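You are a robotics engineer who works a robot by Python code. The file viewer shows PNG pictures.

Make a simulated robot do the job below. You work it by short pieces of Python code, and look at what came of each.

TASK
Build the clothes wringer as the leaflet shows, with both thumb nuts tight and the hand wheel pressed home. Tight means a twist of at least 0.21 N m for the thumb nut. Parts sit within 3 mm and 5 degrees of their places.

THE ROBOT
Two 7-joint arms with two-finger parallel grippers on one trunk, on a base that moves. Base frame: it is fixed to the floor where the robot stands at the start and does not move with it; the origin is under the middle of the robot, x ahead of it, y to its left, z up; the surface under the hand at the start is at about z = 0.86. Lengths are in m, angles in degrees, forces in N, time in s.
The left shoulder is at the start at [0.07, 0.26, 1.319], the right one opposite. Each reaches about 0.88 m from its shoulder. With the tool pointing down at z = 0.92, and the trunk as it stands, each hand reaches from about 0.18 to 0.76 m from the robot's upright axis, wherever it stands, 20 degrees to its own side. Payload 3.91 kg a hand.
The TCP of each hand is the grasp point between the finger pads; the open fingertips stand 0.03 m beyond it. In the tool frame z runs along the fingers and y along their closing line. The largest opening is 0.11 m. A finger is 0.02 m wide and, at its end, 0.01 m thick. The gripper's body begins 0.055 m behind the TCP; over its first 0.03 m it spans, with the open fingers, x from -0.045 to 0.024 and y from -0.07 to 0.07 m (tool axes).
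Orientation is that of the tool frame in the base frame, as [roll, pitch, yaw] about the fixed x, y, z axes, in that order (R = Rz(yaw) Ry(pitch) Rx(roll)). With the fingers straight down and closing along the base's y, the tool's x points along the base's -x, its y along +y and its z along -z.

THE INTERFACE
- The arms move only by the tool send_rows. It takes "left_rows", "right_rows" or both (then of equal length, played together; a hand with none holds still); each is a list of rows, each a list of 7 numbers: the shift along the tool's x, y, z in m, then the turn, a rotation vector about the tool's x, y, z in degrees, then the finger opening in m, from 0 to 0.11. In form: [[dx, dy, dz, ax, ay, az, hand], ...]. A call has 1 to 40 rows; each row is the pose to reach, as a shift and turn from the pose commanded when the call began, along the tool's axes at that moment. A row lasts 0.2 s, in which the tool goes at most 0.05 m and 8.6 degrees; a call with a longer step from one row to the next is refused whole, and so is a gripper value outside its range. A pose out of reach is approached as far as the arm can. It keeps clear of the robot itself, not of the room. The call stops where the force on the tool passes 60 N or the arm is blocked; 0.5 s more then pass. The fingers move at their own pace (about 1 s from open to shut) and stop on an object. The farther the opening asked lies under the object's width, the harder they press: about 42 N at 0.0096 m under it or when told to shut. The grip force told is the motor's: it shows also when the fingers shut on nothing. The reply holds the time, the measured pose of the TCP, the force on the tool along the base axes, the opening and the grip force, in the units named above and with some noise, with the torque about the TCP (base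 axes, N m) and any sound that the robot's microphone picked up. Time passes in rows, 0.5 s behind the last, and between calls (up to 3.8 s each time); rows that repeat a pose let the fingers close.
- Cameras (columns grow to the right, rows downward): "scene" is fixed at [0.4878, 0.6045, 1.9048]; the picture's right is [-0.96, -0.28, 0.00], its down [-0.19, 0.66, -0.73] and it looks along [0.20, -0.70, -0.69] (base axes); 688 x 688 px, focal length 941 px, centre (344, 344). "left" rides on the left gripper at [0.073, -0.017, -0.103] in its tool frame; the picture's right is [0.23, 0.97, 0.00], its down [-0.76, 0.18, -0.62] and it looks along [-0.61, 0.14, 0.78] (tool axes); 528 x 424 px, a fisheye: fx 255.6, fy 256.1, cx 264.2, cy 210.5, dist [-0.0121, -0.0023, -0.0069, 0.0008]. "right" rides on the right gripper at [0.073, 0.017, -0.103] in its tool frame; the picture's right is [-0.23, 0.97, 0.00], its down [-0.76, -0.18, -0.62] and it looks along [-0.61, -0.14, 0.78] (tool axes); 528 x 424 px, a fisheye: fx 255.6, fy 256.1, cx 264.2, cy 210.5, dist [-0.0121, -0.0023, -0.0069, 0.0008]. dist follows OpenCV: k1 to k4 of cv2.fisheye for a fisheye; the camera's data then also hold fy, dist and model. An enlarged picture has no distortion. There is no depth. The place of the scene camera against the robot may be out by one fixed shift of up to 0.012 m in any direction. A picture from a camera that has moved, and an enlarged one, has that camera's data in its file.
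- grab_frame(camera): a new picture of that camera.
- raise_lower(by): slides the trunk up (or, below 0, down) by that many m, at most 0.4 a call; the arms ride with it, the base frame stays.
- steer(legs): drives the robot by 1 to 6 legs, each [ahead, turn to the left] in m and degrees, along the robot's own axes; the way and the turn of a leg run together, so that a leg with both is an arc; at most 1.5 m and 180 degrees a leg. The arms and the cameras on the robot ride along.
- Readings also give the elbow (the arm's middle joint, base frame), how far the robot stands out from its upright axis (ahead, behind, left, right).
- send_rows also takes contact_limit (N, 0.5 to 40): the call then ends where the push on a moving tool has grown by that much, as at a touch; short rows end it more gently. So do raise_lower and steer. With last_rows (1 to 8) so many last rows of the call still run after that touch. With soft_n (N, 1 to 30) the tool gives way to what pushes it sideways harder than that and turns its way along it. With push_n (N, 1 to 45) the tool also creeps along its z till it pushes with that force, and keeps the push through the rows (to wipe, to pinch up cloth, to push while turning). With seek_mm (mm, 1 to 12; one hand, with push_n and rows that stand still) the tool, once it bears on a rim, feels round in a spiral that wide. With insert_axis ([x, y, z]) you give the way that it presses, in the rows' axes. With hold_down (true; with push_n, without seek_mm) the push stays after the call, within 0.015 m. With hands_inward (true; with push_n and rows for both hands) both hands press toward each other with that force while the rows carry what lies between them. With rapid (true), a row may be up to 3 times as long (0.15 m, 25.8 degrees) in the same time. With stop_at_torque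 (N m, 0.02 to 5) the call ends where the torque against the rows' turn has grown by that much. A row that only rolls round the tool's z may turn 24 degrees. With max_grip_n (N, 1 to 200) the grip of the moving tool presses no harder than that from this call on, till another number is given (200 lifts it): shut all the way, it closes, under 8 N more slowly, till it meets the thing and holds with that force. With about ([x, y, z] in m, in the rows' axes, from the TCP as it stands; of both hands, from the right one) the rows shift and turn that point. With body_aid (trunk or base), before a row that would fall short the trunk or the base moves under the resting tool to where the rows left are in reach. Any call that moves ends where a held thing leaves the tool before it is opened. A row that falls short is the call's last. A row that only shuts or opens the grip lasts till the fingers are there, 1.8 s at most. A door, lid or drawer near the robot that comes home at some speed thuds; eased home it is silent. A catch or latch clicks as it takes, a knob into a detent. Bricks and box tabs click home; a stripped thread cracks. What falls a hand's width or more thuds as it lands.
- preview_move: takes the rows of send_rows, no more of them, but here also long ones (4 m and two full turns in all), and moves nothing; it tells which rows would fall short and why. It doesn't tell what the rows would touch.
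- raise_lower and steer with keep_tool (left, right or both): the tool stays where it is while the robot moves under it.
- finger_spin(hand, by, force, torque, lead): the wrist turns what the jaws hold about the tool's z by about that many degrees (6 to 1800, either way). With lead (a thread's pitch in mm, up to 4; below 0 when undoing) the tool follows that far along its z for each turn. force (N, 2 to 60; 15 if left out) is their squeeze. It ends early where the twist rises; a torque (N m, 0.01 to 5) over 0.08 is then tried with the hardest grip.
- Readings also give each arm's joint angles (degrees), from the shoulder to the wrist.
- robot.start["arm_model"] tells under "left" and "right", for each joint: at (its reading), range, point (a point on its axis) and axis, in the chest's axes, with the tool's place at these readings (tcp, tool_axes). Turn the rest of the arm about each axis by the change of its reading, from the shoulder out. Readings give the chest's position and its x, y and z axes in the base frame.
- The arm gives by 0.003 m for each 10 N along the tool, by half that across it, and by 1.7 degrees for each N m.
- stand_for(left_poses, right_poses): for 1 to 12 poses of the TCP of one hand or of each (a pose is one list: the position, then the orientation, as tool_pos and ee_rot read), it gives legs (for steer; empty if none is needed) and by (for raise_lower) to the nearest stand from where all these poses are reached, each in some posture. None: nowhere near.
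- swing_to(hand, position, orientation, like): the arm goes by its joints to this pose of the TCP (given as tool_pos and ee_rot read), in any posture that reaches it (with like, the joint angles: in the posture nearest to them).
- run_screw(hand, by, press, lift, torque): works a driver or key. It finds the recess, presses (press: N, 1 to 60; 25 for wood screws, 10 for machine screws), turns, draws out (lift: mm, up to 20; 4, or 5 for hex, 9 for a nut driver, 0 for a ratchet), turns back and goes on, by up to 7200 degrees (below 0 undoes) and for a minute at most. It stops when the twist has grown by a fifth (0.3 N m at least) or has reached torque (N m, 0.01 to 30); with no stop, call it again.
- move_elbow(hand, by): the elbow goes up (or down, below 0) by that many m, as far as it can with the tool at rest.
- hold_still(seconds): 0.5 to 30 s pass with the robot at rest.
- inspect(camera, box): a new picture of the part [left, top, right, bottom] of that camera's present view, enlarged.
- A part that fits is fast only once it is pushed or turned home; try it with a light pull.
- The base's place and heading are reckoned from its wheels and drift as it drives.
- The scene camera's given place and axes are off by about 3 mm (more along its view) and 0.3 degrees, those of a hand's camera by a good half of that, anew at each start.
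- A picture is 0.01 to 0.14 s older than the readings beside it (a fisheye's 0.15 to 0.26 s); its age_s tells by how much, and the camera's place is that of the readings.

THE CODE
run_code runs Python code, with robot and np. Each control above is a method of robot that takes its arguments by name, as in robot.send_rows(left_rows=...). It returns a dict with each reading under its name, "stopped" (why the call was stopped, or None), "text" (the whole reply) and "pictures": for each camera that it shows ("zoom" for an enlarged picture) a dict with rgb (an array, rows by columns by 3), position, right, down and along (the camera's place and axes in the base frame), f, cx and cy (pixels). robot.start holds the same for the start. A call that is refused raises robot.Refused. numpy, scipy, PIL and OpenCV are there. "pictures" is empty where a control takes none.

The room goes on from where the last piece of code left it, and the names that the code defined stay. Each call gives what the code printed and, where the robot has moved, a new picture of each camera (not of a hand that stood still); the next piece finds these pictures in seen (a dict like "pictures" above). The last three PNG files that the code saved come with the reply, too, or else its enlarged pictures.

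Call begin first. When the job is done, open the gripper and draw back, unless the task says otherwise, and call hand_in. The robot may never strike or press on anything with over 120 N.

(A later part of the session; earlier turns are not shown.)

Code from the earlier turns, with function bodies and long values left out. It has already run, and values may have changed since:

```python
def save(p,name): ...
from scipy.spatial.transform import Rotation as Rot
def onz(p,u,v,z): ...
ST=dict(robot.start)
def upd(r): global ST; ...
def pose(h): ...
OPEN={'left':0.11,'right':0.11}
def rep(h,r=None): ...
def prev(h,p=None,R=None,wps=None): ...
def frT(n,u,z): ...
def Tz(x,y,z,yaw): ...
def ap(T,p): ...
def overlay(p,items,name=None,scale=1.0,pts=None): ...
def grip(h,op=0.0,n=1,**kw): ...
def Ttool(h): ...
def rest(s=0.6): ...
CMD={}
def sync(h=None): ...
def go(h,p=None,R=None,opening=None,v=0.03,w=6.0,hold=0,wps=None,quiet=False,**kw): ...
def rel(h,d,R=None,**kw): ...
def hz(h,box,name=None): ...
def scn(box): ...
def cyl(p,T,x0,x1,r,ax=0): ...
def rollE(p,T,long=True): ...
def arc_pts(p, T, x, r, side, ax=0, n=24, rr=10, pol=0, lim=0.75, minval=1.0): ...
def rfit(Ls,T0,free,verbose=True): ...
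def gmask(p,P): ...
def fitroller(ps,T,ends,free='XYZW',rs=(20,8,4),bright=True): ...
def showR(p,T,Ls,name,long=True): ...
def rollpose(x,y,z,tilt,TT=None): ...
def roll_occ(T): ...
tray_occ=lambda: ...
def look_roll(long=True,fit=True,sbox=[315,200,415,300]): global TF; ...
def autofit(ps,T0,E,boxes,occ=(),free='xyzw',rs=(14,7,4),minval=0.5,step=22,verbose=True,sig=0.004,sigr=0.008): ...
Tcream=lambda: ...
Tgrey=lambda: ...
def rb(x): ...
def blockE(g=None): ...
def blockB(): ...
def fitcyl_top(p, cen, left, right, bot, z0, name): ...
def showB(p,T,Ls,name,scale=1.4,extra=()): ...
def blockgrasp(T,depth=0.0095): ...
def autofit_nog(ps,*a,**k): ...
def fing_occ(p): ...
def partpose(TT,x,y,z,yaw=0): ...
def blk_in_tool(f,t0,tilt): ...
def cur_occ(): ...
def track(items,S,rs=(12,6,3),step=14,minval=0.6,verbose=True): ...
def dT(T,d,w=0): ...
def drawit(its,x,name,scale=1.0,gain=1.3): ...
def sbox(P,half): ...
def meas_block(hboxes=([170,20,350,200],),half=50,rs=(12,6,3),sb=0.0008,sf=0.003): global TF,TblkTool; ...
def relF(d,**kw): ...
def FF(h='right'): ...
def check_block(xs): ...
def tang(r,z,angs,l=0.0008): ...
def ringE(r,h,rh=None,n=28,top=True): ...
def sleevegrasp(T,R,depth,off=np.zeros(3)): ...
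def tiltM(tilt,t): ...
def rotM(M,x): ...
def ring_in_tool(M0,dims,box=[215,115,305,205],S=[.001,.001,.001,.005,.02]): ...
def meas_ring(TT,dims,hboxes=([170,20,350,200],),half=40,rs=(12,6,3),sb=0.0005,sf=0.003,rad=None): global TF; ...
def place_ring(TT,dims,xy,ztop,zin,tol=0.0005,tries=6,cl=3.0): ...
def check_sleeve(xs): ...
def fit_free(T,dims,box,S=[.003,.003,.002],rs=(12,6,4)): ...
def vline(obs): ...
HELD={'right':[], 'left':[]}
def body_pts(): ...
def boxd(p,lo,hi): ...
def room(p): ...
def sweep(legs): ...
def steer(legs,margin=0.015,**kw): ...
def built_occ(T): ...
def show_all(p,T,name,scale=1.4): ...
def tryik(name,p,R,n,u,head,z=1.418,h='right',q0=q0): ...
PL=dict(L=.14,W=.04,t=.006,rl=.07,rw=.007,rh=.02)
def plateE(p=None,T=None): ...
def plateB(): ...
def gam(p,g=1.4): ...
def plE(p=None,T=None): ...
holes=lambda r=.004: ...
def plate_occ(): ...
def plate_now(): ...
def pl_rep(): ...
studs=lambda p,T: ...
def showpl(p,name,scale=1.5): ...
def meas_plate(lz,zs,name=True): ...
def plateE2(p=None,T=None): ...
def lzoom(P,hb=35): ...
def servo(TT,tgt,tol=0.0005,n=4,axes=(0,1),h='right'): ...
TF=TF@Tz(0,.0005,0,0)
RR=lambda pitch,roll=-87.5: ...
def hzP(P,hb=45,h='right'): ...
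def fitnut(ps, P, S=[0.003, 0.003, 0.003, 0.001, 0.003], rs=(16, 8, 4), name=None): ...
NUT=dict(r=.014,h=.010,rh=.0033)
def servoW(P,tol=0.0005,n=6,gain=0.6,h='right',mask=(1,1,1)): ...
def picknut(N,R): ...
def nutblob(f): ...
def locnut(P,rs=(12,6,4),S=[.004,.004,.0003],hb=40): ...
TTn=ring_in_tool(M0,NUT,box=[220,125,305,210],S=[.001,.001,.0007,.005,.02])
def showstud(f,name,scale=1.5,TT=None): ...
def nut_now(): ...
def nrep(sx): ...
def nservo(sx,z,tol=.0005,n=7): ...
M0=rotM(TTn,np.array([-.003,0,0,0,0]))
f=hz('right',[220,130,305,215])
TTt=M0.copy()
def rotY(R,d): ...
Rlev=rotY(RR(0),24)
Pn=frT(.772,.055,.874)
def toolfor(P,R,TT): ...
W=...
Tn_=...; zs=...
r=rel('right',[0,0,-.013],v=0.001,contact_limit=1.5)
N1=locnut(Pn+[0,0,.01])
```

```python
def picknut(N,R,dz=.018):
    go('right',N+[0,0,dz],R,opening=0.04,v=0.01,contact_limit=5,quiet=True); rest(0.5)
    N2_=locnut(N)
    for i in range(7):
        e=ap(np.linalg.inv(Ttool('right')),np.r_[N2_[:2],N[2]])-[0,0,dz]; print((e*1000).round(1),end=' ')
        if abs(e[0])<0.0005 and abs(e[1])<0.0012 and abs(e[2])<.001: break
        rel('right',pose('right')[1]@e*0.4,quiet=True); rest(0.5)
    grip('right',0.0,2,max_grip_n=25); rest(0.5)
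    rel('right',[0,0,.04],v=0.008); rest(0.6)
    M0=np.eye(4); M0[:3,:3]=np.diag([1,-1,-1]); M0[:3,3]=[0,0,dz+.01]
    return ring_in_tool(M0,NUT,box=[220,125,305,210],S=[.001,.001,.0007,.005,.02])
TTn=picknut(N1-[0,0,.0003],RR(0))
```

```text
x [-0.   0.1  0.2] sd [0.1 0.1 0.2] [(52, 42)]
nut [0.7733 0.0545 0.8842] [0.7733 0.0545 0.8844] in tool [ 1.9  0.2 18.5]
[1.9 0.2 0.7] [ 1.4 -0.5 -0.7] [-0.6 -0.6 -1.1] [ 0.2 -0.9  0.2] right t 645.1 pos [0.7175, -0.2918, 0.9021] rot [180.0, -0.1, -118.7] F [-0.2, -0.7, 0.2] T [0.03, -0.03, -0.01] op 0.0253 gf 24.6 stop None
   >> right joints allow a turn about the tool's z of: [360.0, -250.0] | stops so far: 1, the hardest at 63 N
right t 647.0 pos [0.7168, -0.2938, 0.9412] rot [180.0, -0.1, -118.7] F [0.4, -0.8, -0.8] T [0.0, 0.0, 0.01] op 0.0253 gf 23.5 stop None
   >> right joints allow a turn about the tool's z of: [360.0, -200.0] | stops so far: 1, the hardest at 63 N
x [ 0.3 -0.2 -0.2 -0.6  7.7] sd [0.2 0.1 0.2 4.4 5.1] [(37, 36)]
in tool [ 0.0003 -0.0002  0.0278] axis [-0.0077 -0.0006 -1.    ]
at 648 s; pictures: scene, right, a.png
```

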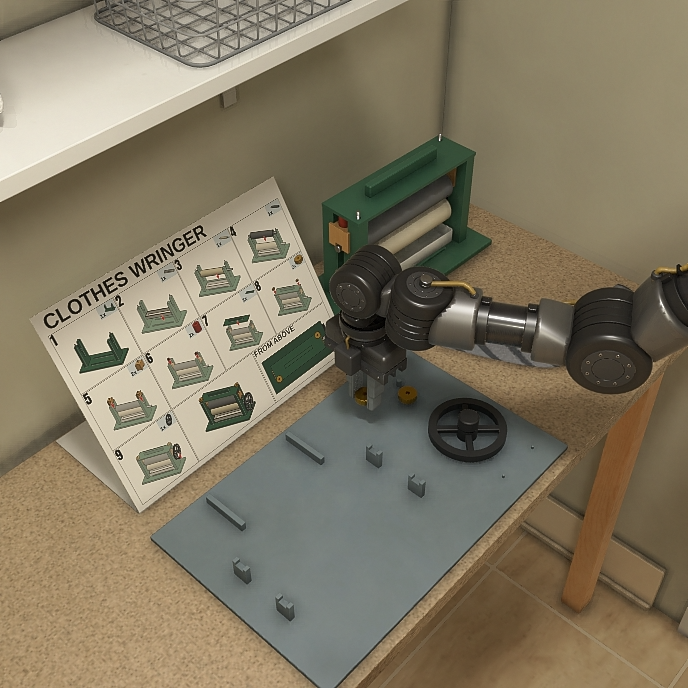

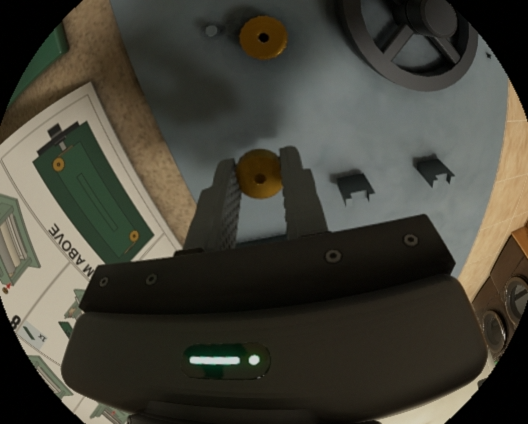

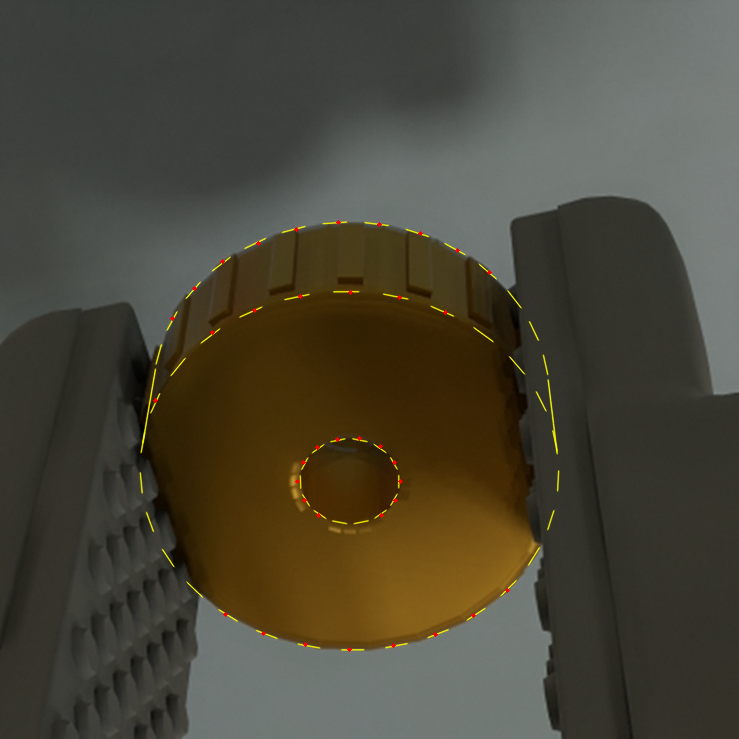

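```python
TTn[:3,:3]=np.diag([1.,-1,-1]); CH=.007
HELD['right']=[((0,0,.025),.015)]
W=[(frT(.78,-.03,1.0),RR(8)),(frT(.82,-.11,1.10),RR(20)),(frT(.88,-.11,1.125),RR(12)),(ap(TF,[-.148,-.028,.255]),RR(0)),(ap(TF,[-.148,-.028,.218+.0278]),RR(0))]
r=prev('right',wps=W)
if 'every' in r['text']:
    go('right',wps=W,v=0.025); rest(0.7); nrep(-1)
    f3=hzP(ap(TF,[-.135,-.028,.2]),32); showstud(f3,'a.png')
    zs=scn(sbox(ap(TF,[-.14,-.028,.21]),40)); showstud(zs,'b.png',1.2,TTn)
```

```text
every row is in reach
right t 651.6 pos [0.8009, -0.5127, 1.1067] rot [180.0, -0.1, -118.7] F [0.5, -0.4, 0.0] T [0.03, 0.01, -0.01] op 0.0253 gf 24.1 stop None
   >> right joints allow a turn about the tool's z of: [280.0, -120.0] | stops so far: 1, the hardest at 63 N
nut off stud [-17.2   1.4] bottom over plate 26.3 axis [-0.004 -0.002  1.   ] F [ 0.6 -0.1 -0.3] Tq [0.01 0.   0.03]
at 652 s; pictures: scene, right, a.png, b.png
```

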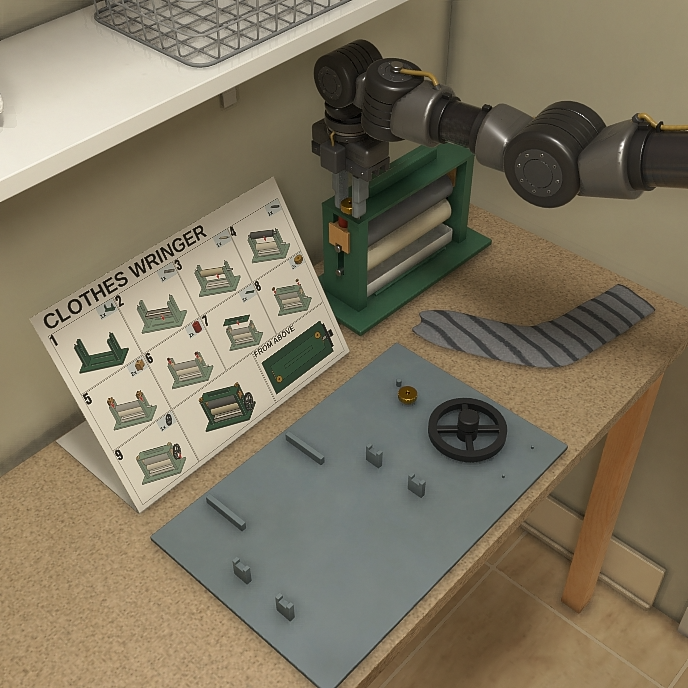

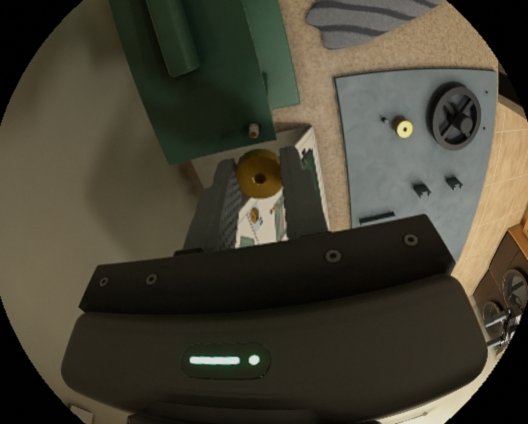

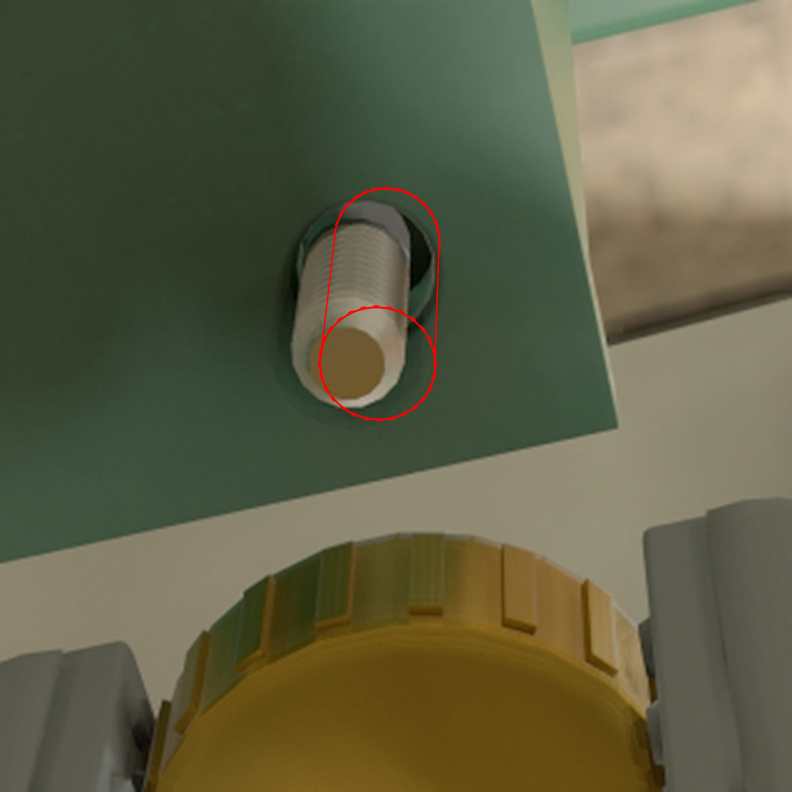

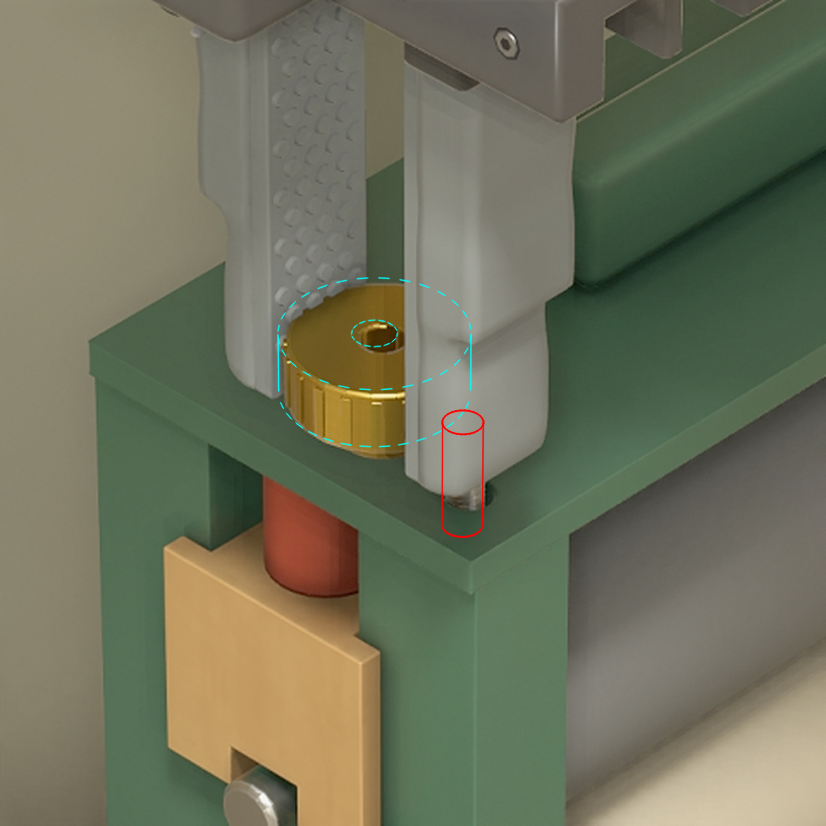

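```python
def nut_occ(f): return (f['T'],[((-.0145,-.0145,.016),(.0145,.0145,.036))])
def fitplate(f,T0,S=[.003,.003,.0001,.0001],rs=(20,10,4),name=None,verbose=True):
    it=dict(p=f,T=lambda x:dT(T0,x[:3],x[3]),E=plE(),occ=lambda x:[fing_occ(f),nut_occ(f)])
    x=track([it],S,rs=rs,step=12,verbose=verbose)
    if name: drawit([it],x,name,1.3,1.4)
    return dT(T0,x[:3],x[3])
PL.update(L=.142,W=.041)
TF[:2,3]+=(onz(f3,347/1.5,362.5/1.5,TF[2,3]+.2035)-ap(TF,[-.13,-.028,.2035]))[:2]
fw_=hzP(ap(TF,[-.125,-.01,.19]),65)
Tpl=fitplate(fw_,TF@Tz(0,0,.191,0),name='a.png'); PinF=np.linalg.inv(TF)@Tpl; print(PinF[:3,3])
def refitL(name=None,sx=-1):
    global TF
    f=hzP(ap(TF,[sx*.125,sx*.01,.19]),65); T=fitplate(f,TF@PinF,name=name,rs=(12,6,3),verbose=False); d=(T@np.linalg.inv(PinF))[:3,3]-TF[:3,3]
    TF[:2,3]+=d[:2]; print('  frame shift',(TF[:3,:3].T@d*1000).round(1)); return f
go('right',CMD['right'][0]+TF[:3,:3]@(np.array([-.13,-.028,.2155])-nut_now()[:3,3]),v=0.008,quiet=True,contact_limit=3); rest(0.6)
f=refitL('b.png'); nrep(-1)
zs=scn(sbox(ap(TF,[-.13,-.028,.205]),40)); showstud(zs,'c.png',1.2,TTn)
```

```text
x [-1.3  0.3 -0.  -0. ] sd [0.1 0.1 0.1 0.1] [(27, 27)]
[ 0.0003 -0.0013  0.191 ]
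  frame shift [-1. -1.  0.]
nut off stud [ 0.8 -1.7] bottom over plate 24.7 axis [-0.004 -0.002  1.   ] F [-0.1 -0.3 -0.6] Tq [-0.    0.01  0.02]
at 654 s; pictures: scene, right, a.png, b.png, c.png
```

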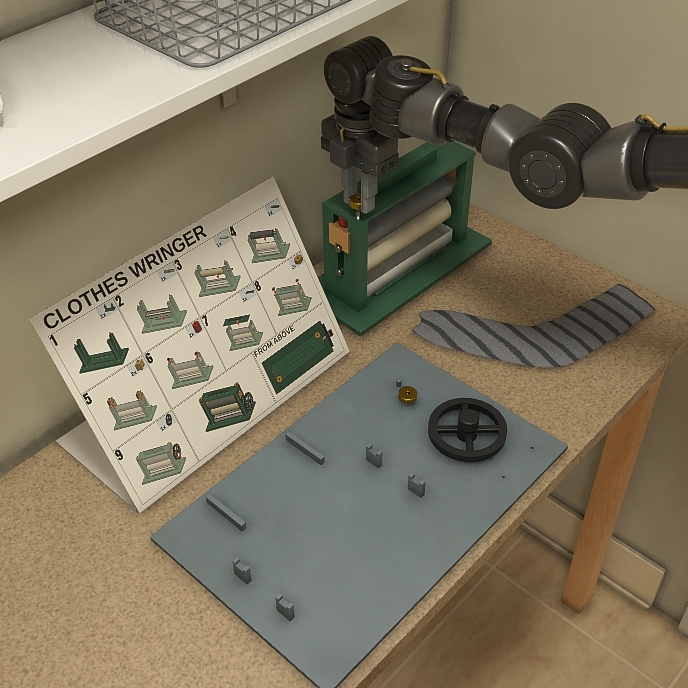

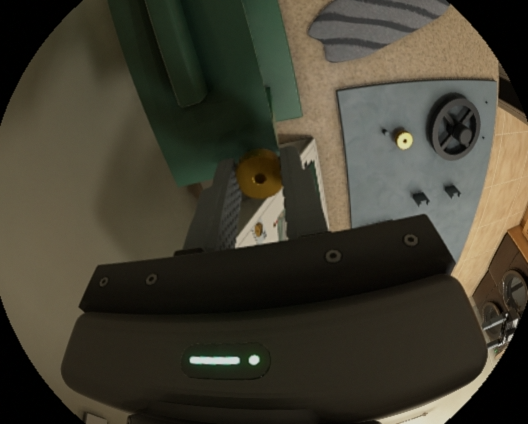

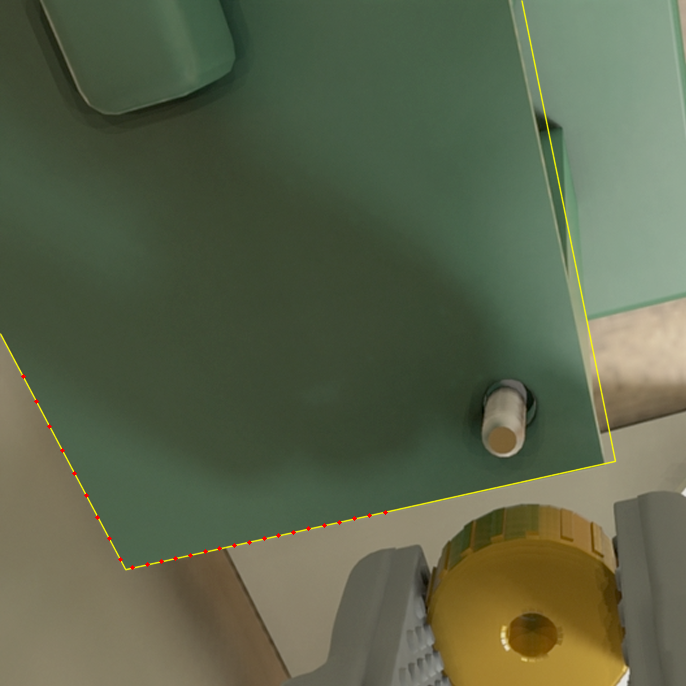

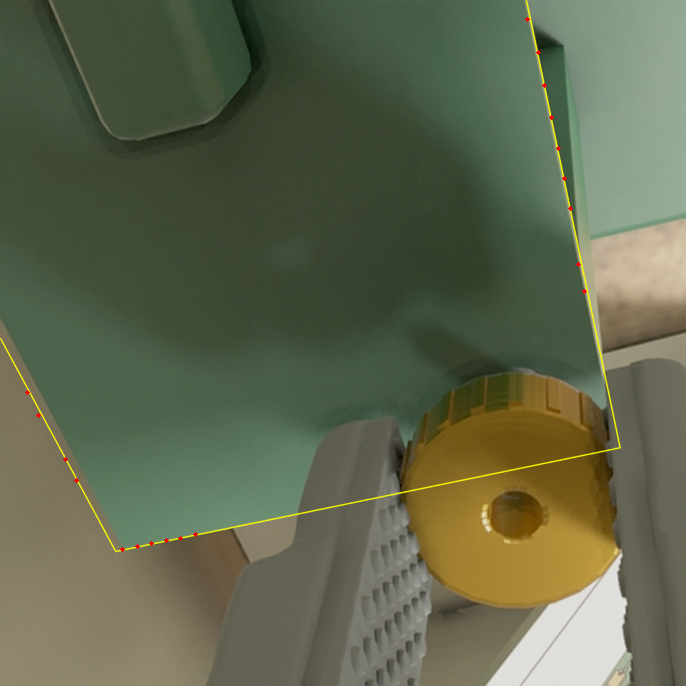

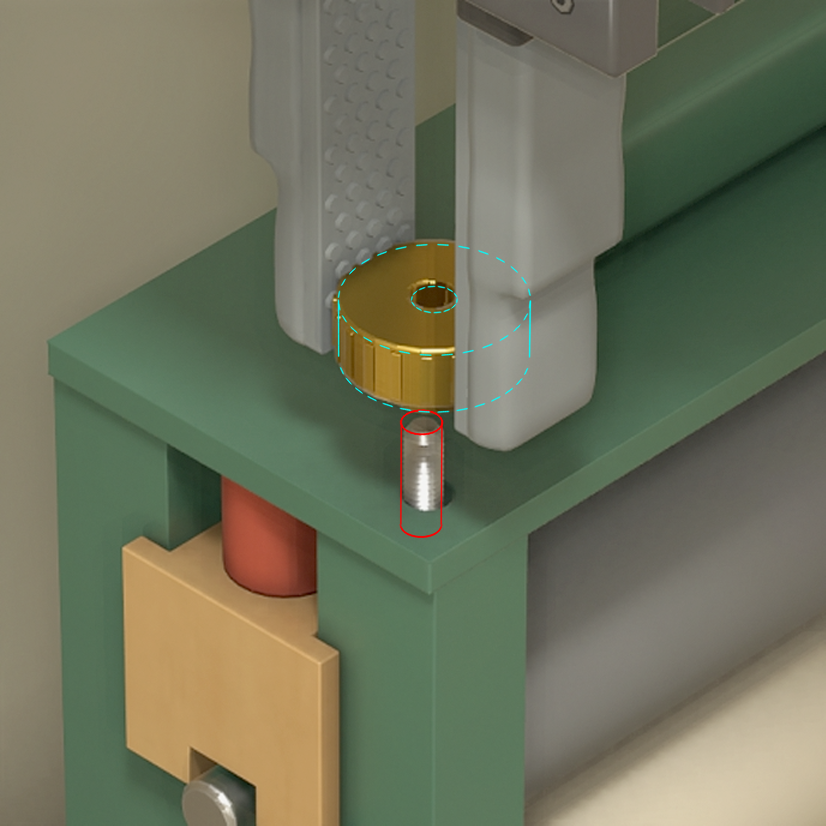

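```python
PL.update(L=.142,W=.040)
TFc=TF.copy(); TFc[:2,3]+=(onz(f3,347/1.5,362.5/1.5,TF[2,3]+.2035)-ap(TF,[-.13,-.028,.2035]))[:2]
Tpl=fitplate(fw_,TFc@Tz(0,0,.191,0),name='a.png'); PinF=np.linalg.inv(TFc)@Tpl; print(PinF[:3,3])
def nut_scene(sx,name='c.png'):
    zs=scn(sbox(ap(TF,[sx*.13,sx*.028,.205]),40)); T0=Ttool('right')@TTn
    it=dict(p=zs,T=lambda x:dT(T0,TF[:3,:3]@x),E=ringE(**NUT),minlen=2,occ=lambda x:[fing_occ(dict(op=ST['right_opening']-.002,T=dT(Ttool('right'),TF[:3,:3]@x)))])
    x=track([it],[.003,.003,.0004],rs=(10,5,3),verbose=False); print('  scene: nut off stud',((nut_now()[:3,3]+x-[sx*.13,sx*.028,.191])*1000).round(1))
    if name: drawit([it],x,name,1.2,1.2)
for i in range(6):
    f=refitL('b.png'); d=nrep(-1); nut_scene(-1)
    if np.abs(d[:2]).max()<.0005: break
    relF([-d[0]*.5,-d[1]*.5,0],quiet=True); rest(0.5)
```

```text
x [-0.4 -0.2 -0.  -0. ] sd [0.1 0.1 0.1 0.1] [(27, 27)]
[ 0.0003 -0.0003  0.191 ]
  frame shift [ 0.  -1.5  0. ]
nut off stud [ 0.8 -0.1] bottom over plate 24.7 axis [-0.004 -0.002  1.   ] F [-0.1 -0.3 -0.6] Tq [-0.    0.01  0.02]
  scene: nut off stud [ 1.3 -0.8 24.7]
  frame shift [-0.1 -0.3  0. ]
nut off stud [ 1.2 -0.8] bottom over plate 24.9 axis [-0.004 -0.002  1.   ] F [ 0.7 -0.2 -0.5] Tq [-0.02 -0.03  0.01]
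  scene: nut off stud [ 0.6 -2.5 24.8]
  frame shift [0.3 1.7 0. ]
nut off stud [-0.2 -0.3] bottom over plate 23.6 axis [-0.004 -0.002  1.   ] F [ 0.1 -0.8  0.3] Tq [-0.01 -0.02 -0.02]
  scene: nut off stud [ 0.8 -0.8 23.6]
at 656 s; pictures: scene, a.png, b.png, c.png
```

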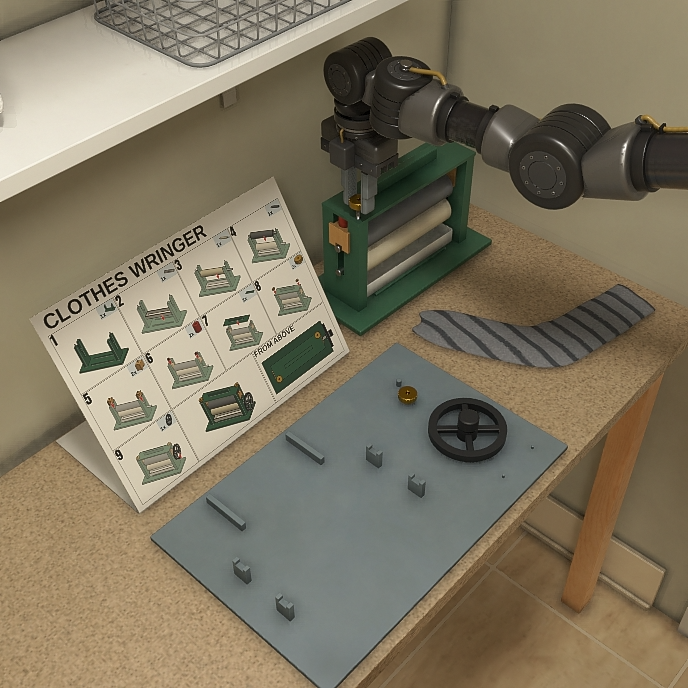

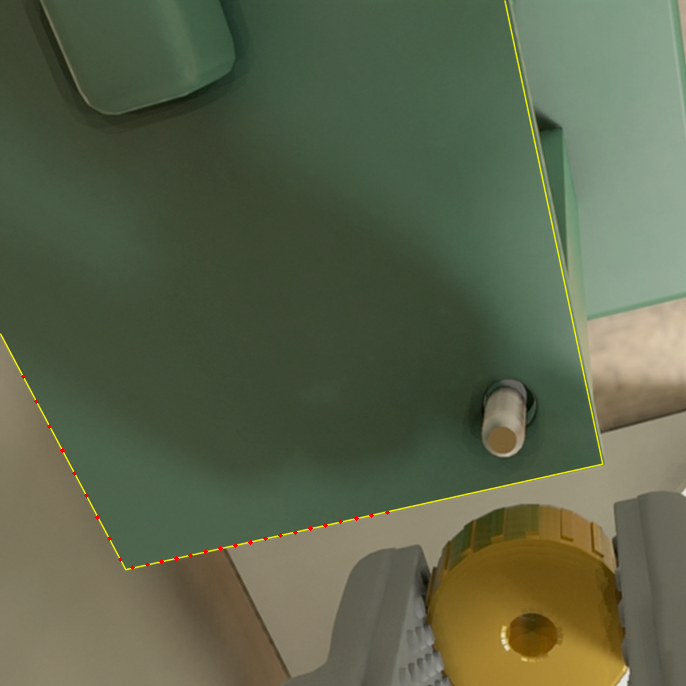

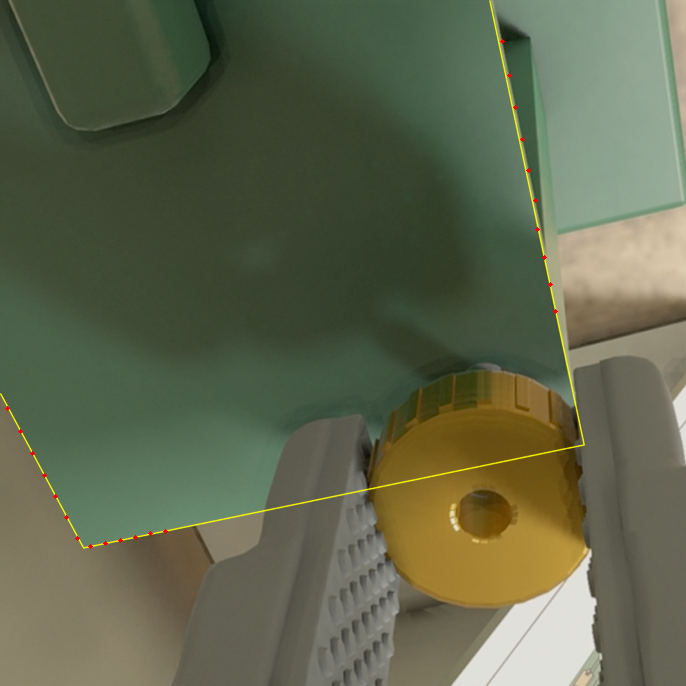

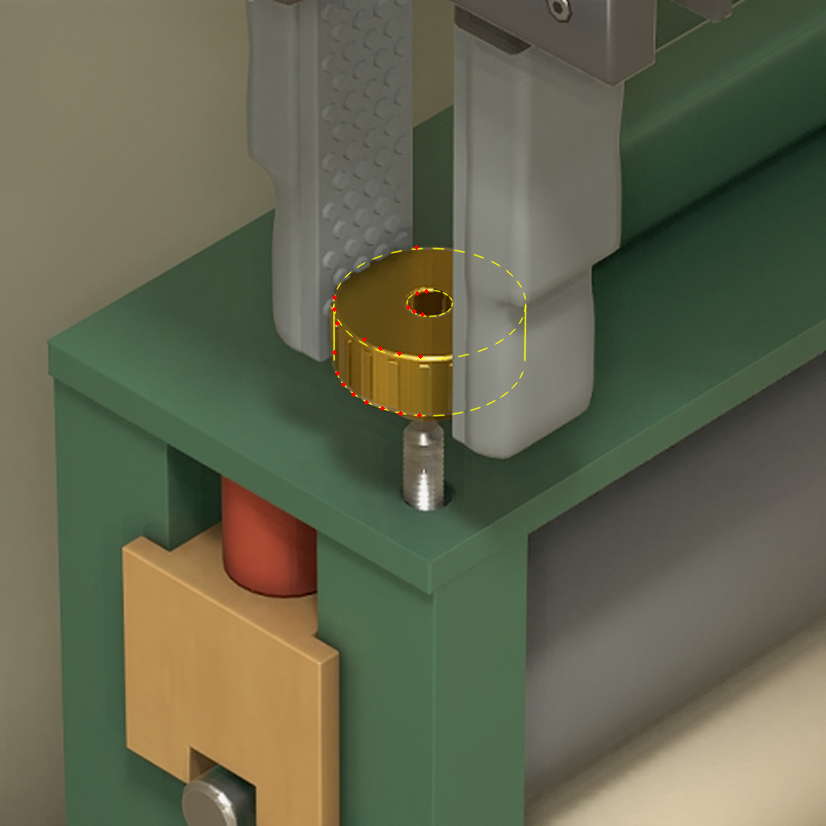

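```python
r=relF([-.0002,.0003,-.008],v=0.0006,contact_limit=2); rest(0.5)
f=refitL('b.png'); d=nrep(-1); nut_scene(-1)
```

```text
right t 659.0 pos [0.793, -0.5258, 1.0977] rot [-179.9, -0.2, -118.7] F [-1.0, -1.3, 0.2] T [-0.02, -0.01, 0.02] op 0.0253 gf 24.3 stop None
   >> right joints allow a turn about the tool's z of: [280.0, -120.0] | stops so far: 1, the hardest at 63 N
  frame shift [-1.3  0.6  0. ]
nut off stud [-0.3 -0.6] bottom over plate 17.6 axis [-0.004 -0.002  1.   ] F [ 0.7  0.2 -0.4] Tq [ 0.03 -0.01  0.  ]
  scene: nut off stud [-1.5 -1.6 17.5]
at 660 s; pictures: scene, right, b.png, c.png
```

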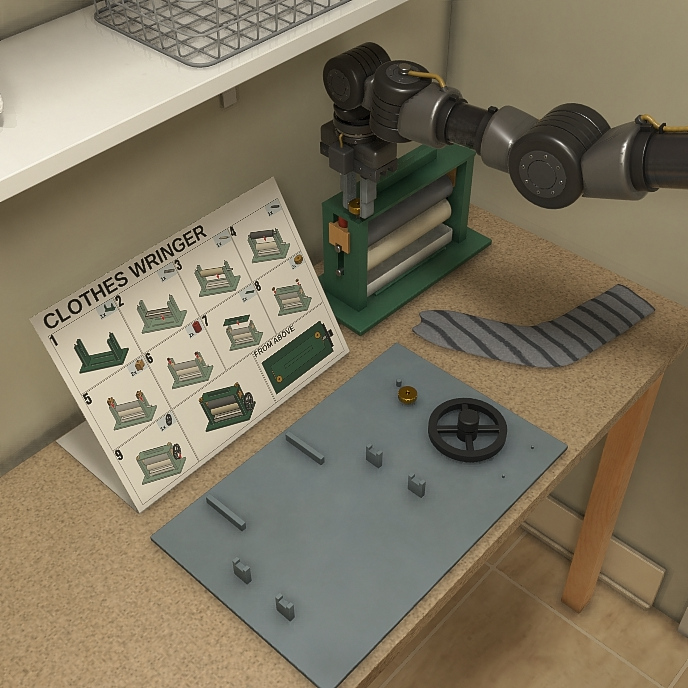

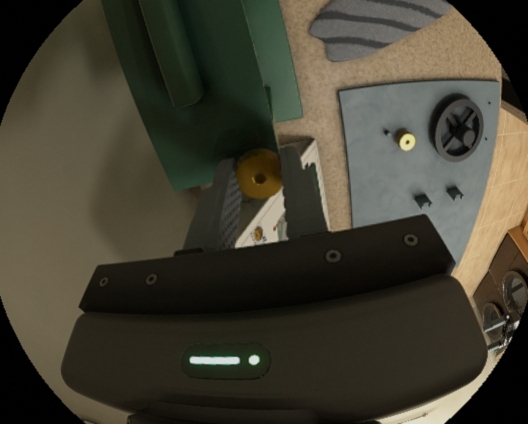

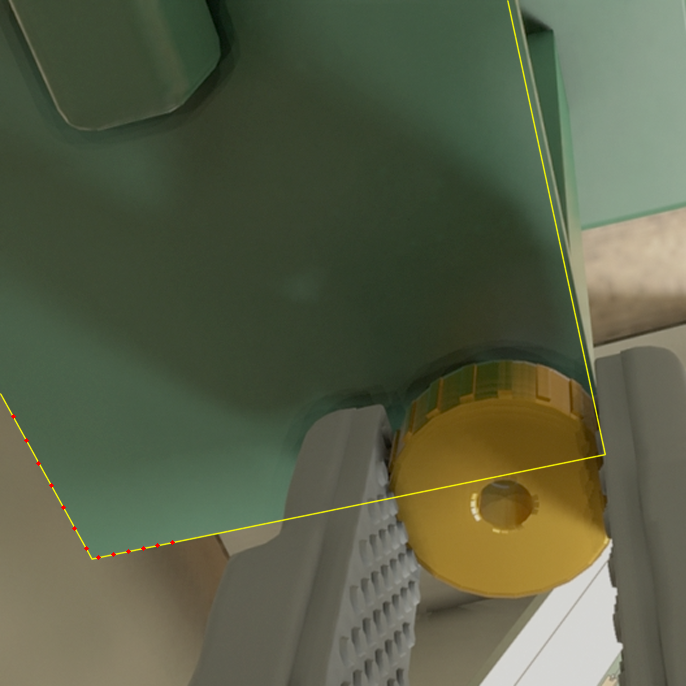

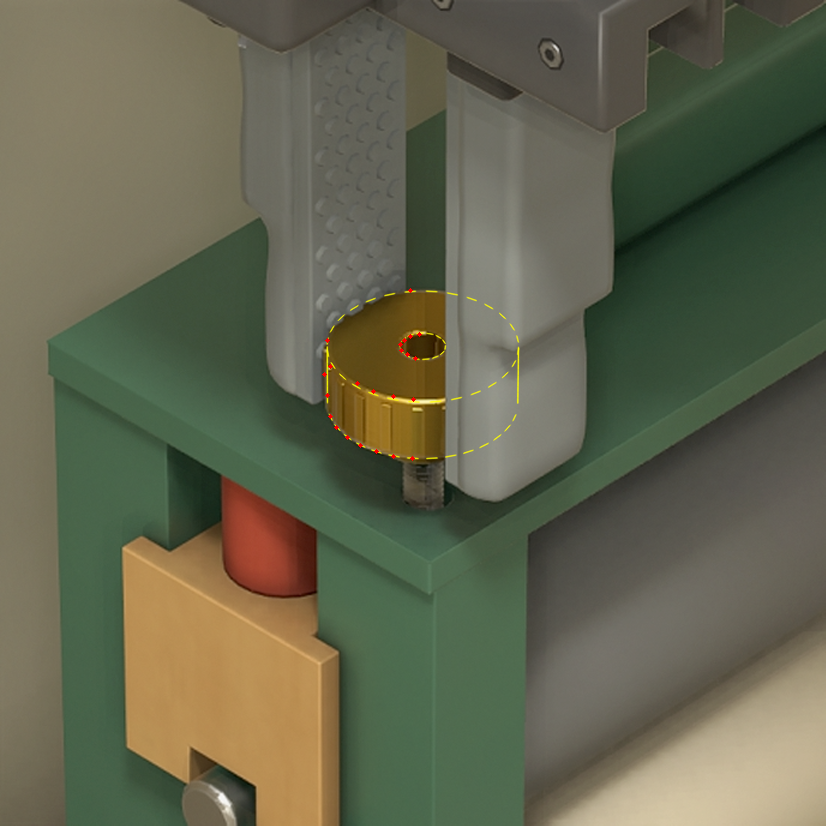

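```python
r=relF([0,0,-.005],v=0.0005,contact_limit=2.5); rest(0.5)
f=refitL('b.png'); d=nrep(-1); nut_scene(-1)
```

```text
right t 661.8 pos [0.7923, -0.5268, 1.0922] rot [-179.9, -0.2, -118.7] F [-1.8, -0.3, -1.0] T [-0.01, 0.0, -0.01] op 0.0253 gf 24.4 stop None
   >> right joints allow a turn about the tool's z of: [280.0, -110.0] | stops so far: 1, the hardest at 63 N
  frame shift [ 1.5 -1.  -0. ]
nut off stud [-0.6  0.4] bottom over plate 12.3 axis [-0.004 -0.002  1.   ] F [-0.2 -0.6 -0. ] Tq [ 0.01 -0.02  0.02]
  scene: nut off stud [-0.2 -0.2 12.3]
at 662 s; pictures: scene, right, b.png, c.png
```

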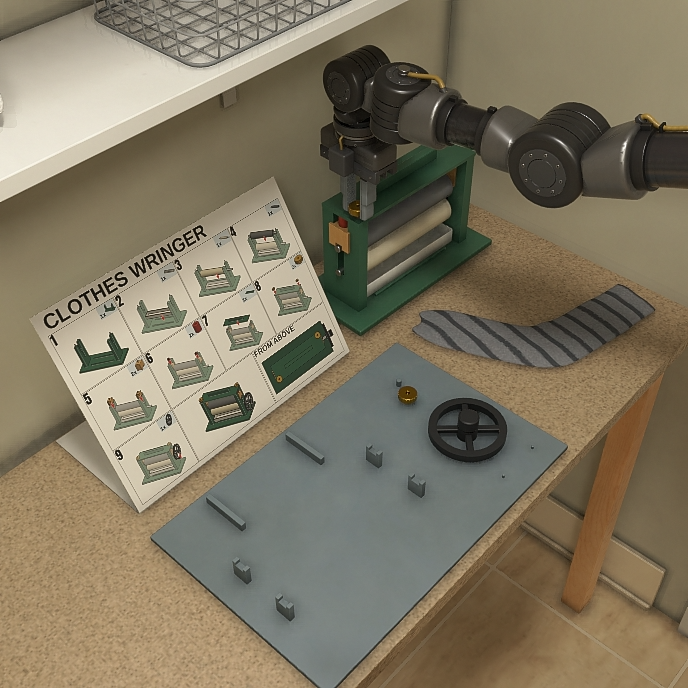

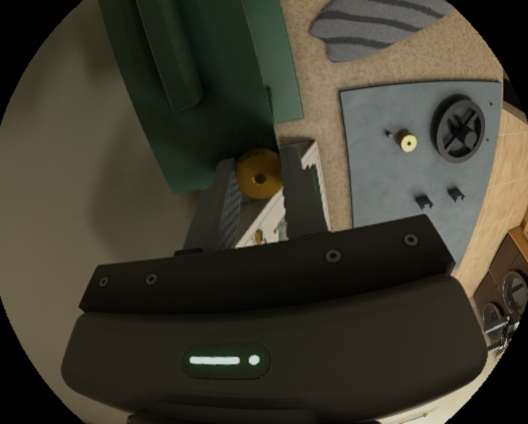

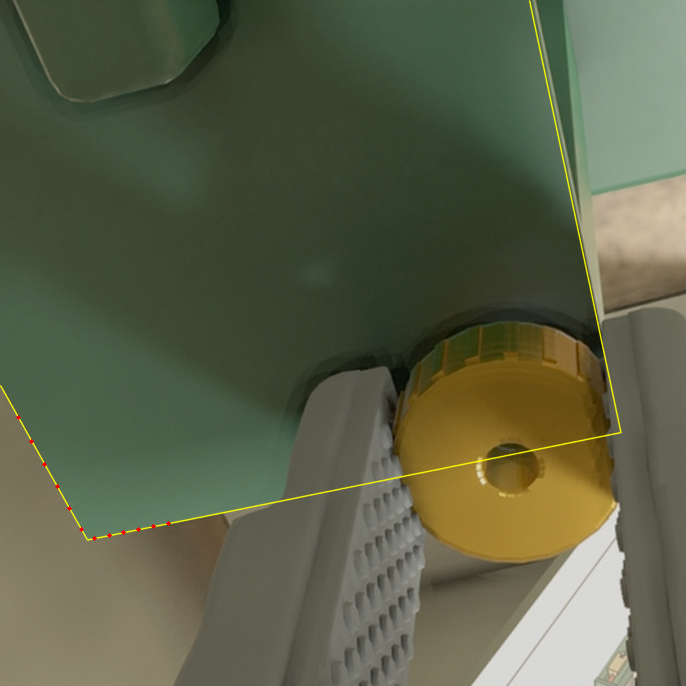

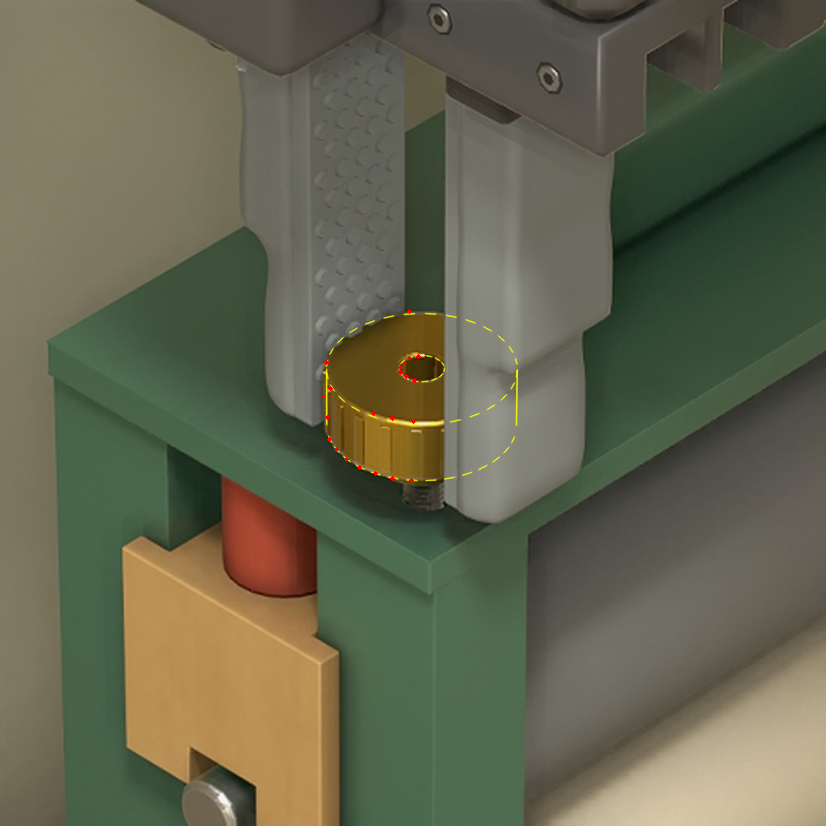

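```python
r=relF([0,0,-.006],v=0.0005,contact_limit=2.5); rest(0.5)
f=refitL('b.png'); d=nrep(-1); nut_scene(-1)
print(r['text'])
```

```text
right t 663.6 pos [0.7921, -0.5267, 1.0908] rot [-179.9, -0.1, -118.7] F [0.9, -0.7, -0.2] T [0.04, -0.03, 0.01] op 0.0253 gf 24.5 stop stopped in row 4 (right hand): the force on the tool changed by as much as was asked; the commanded pose now lies on the row's line, as far along as the tool got
   >> right joints allow a turn about the tool's z of: [280.0, -110.0] | stops so far: 1, the hardest at 63 N | stopped in row 4 (right hand): the force on the tool changed by as much as was asked; the commanded pose now lies on the row's line, as far along as the tool got
  frame shift [-1.   0.2  0. ]
nut off stud [ 0.3 -0.1] bottom over plate 10.8 axis [-0.002 -0.002  1.   ] F [ 0.8 -0.2 -0.7] Tq [-0.01  0.05  0.02]
  scene: nut off stud [-0.7 -0.9 10.7]
time_s: 663.6
left_tool_pos: [0.628, 0.2977, 1.077]
left_ee_rot: [112.1, 65.8, 100.7]
left_force: [-1.1, -0.1, -0.3]
left_ft_torque: [-0.02, 0.01, 0.01]
left_opening: 0.11
left_gripper_force: 0.1
left_joint angles: [-17.5, 37.0, -16.0, 121.8, 18.0, -20.4, 3.8]
left_elbow: [0.17, 0.4727, 1.1148]
right_tool_pos: [0.7921, -0.5267, 1.0908]
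right_ee_rot: [-179.9, -0.1, -118.7]
right_force: [0.9, -0.7, -0.2]
right_ft_torque: [0.04, -0.03, 0.01]
right_opening: 0.0253
right_gripper_force: 24.5
right_joint angles: [63.7, 15.8, 6.7, 30.2, 8.2, -95.0, -90.9]
right_elbow: [0.508, -0.3989, 1.2819]
right joints allow a turn about the tool's z of: [280.0, -110.0]
trunk travel left (down, up): [-0.928, 0.012]
robot x, y, heading: [0.1269, -0.0057, -4.4]
stands out: [0.764, 0.284, 0.561, 0.555]
chest position: [0.1267, -0.0076, 1.4169]
chest axes: [[0.9971, -0.0759, -0.0003], [0.0759, 0.9971, 0.0], [0.0003, 0.0, 1.0]]
stops so far: 1, the hardest at 63 N
stopped in row 4 (right hand): the force on the tool changed by as much as was asked; the commanded pose now lies on the row's line, as far along as the tool got
at 664 s; pictures: scene, b.png, c.png
```

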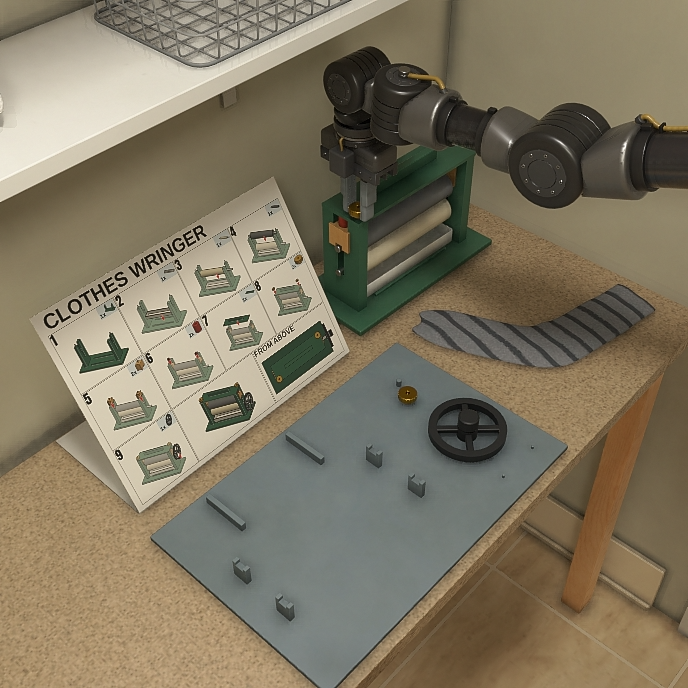

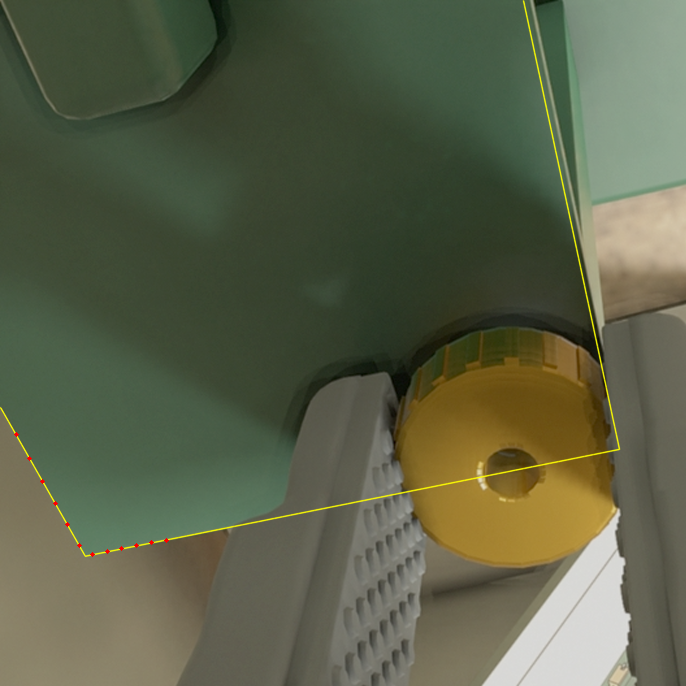

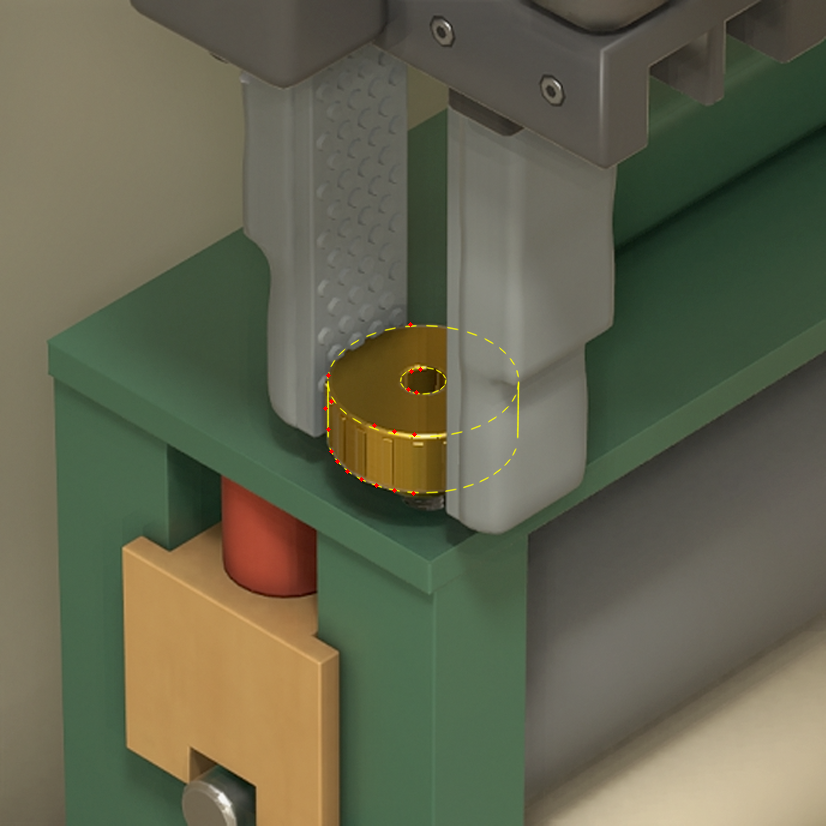

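```python
def rollrows(deg,step=10,op=0.0):
    n=int(np.ceil(abs(deg)/step)); return [[0,0,0,0,0,float(deg*(i+1)/n),op] for i in range(n)]
r=upd(robot.send_rows(right_rows=rollrows(180,9),push_n=3,stop_at_torque=0.15)); sync('right'); rep('right',r); rest(0.5); nrep(-1)
print(ST['right_joint angles'])
zs=scn(sbox(ap(TF,[-.13,-.028,.205]),40)); save(gam(zs,1.2),'c.png')
```

```text
right t 668.5 pos [0.7923, -0.527, 1.0889] rot [179.9, -0.2, 61.1] F [2.1, 1.5, 2.7] T [0.06, 0.0, 0.03] op 0.0253 gf 24.0 stop None
   >> right joints allow a turn about the tool's z of: [100.0, -290.0] | stops so far: 1, the hardest at 63 N
nut off stud [-0.2 -0.1] bottom over plate 8.9 axis [ 0.003 -0.002  1.   ] F [-3.   1.2  3.3] Tq [-0.    0.01  0.01]
[73.5, 13.9, 8.0, 10.2, 31.8, -83.2, 67.5]
at 669 s; pictures: scene, right, c.png
```

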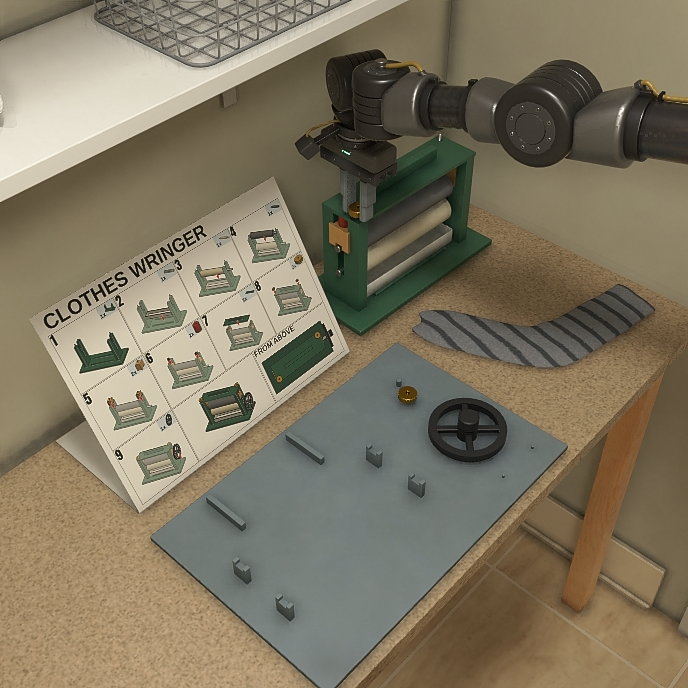

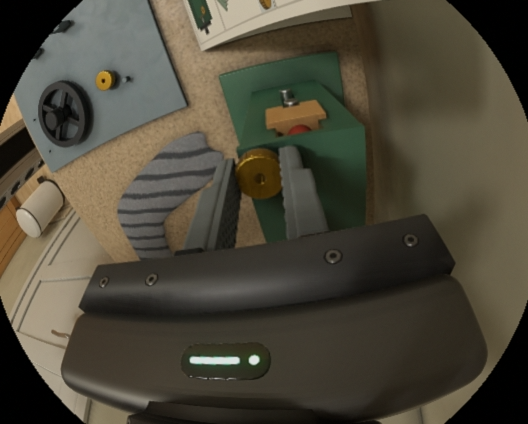

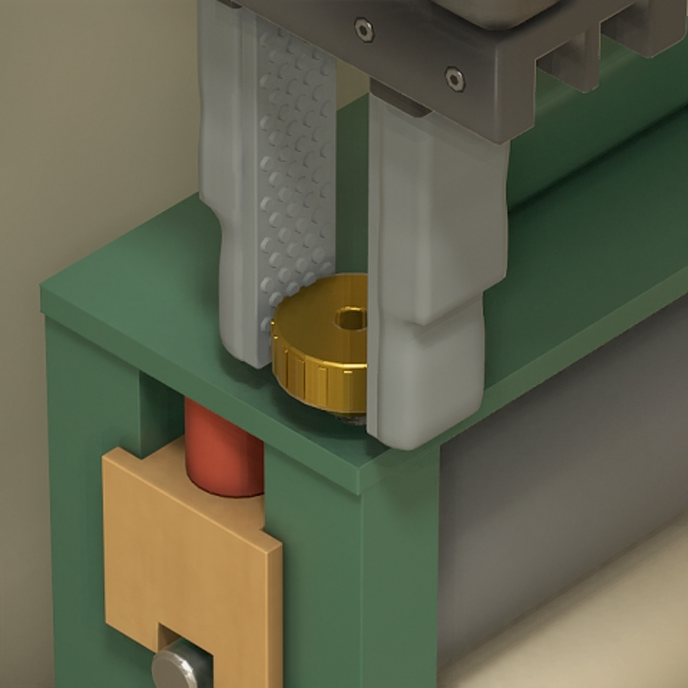

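```python
def spin(by,**kw):
    r=upd(robot.finger_spin(hand='right',by=by,**kw)); sync('right'); OPEN['right']=ST['right_opening']
    print('\n'.join(l for l in r['text'].split('\n') if not l.startswith(('left','chest','trunk','robot x','stands')))); return r
r=spin(720,force=15,torque=0.3,lead=1); rest(0.5); nrep(-1)
zs=scn(sbox(ap(TF,[-.13,-.028,.205]),40)); save(gam(zs,1.2),'c.png')
```

```text
time_s: 715.7
right_tool_pos: [0.7929, -0.5271, 1.0845]
right_ee_rot: [179.9, -0.4, 60.2]
right_force: [0.0, 0.8, -0.2]
right_mean force: [0.08, 0.06, -0.12]
right_ft_torque: [0.01, -0.01, 0.0]
right_opening: 0.0395
right_gripper_force: 0.1
right_joint angles: [73.1, 13.8, 8.3, 10.6, 31.8, -83.0, 68.2]
right_elbow: [0.5303, -0.3927, 1.341]
stops so far: 1, the hardest at 63 N
fingers rolled: 720.0
strokes: 5
nut off stud [-0.5  0.5] bottom over plate 4.6 axis [ 0.007 -0.002  1.   ] F [ 0.1 -0.4  0.3] Tq [-0.04  0.   -0.  ]
at 716 s; pictures: scene, right, c.png
```

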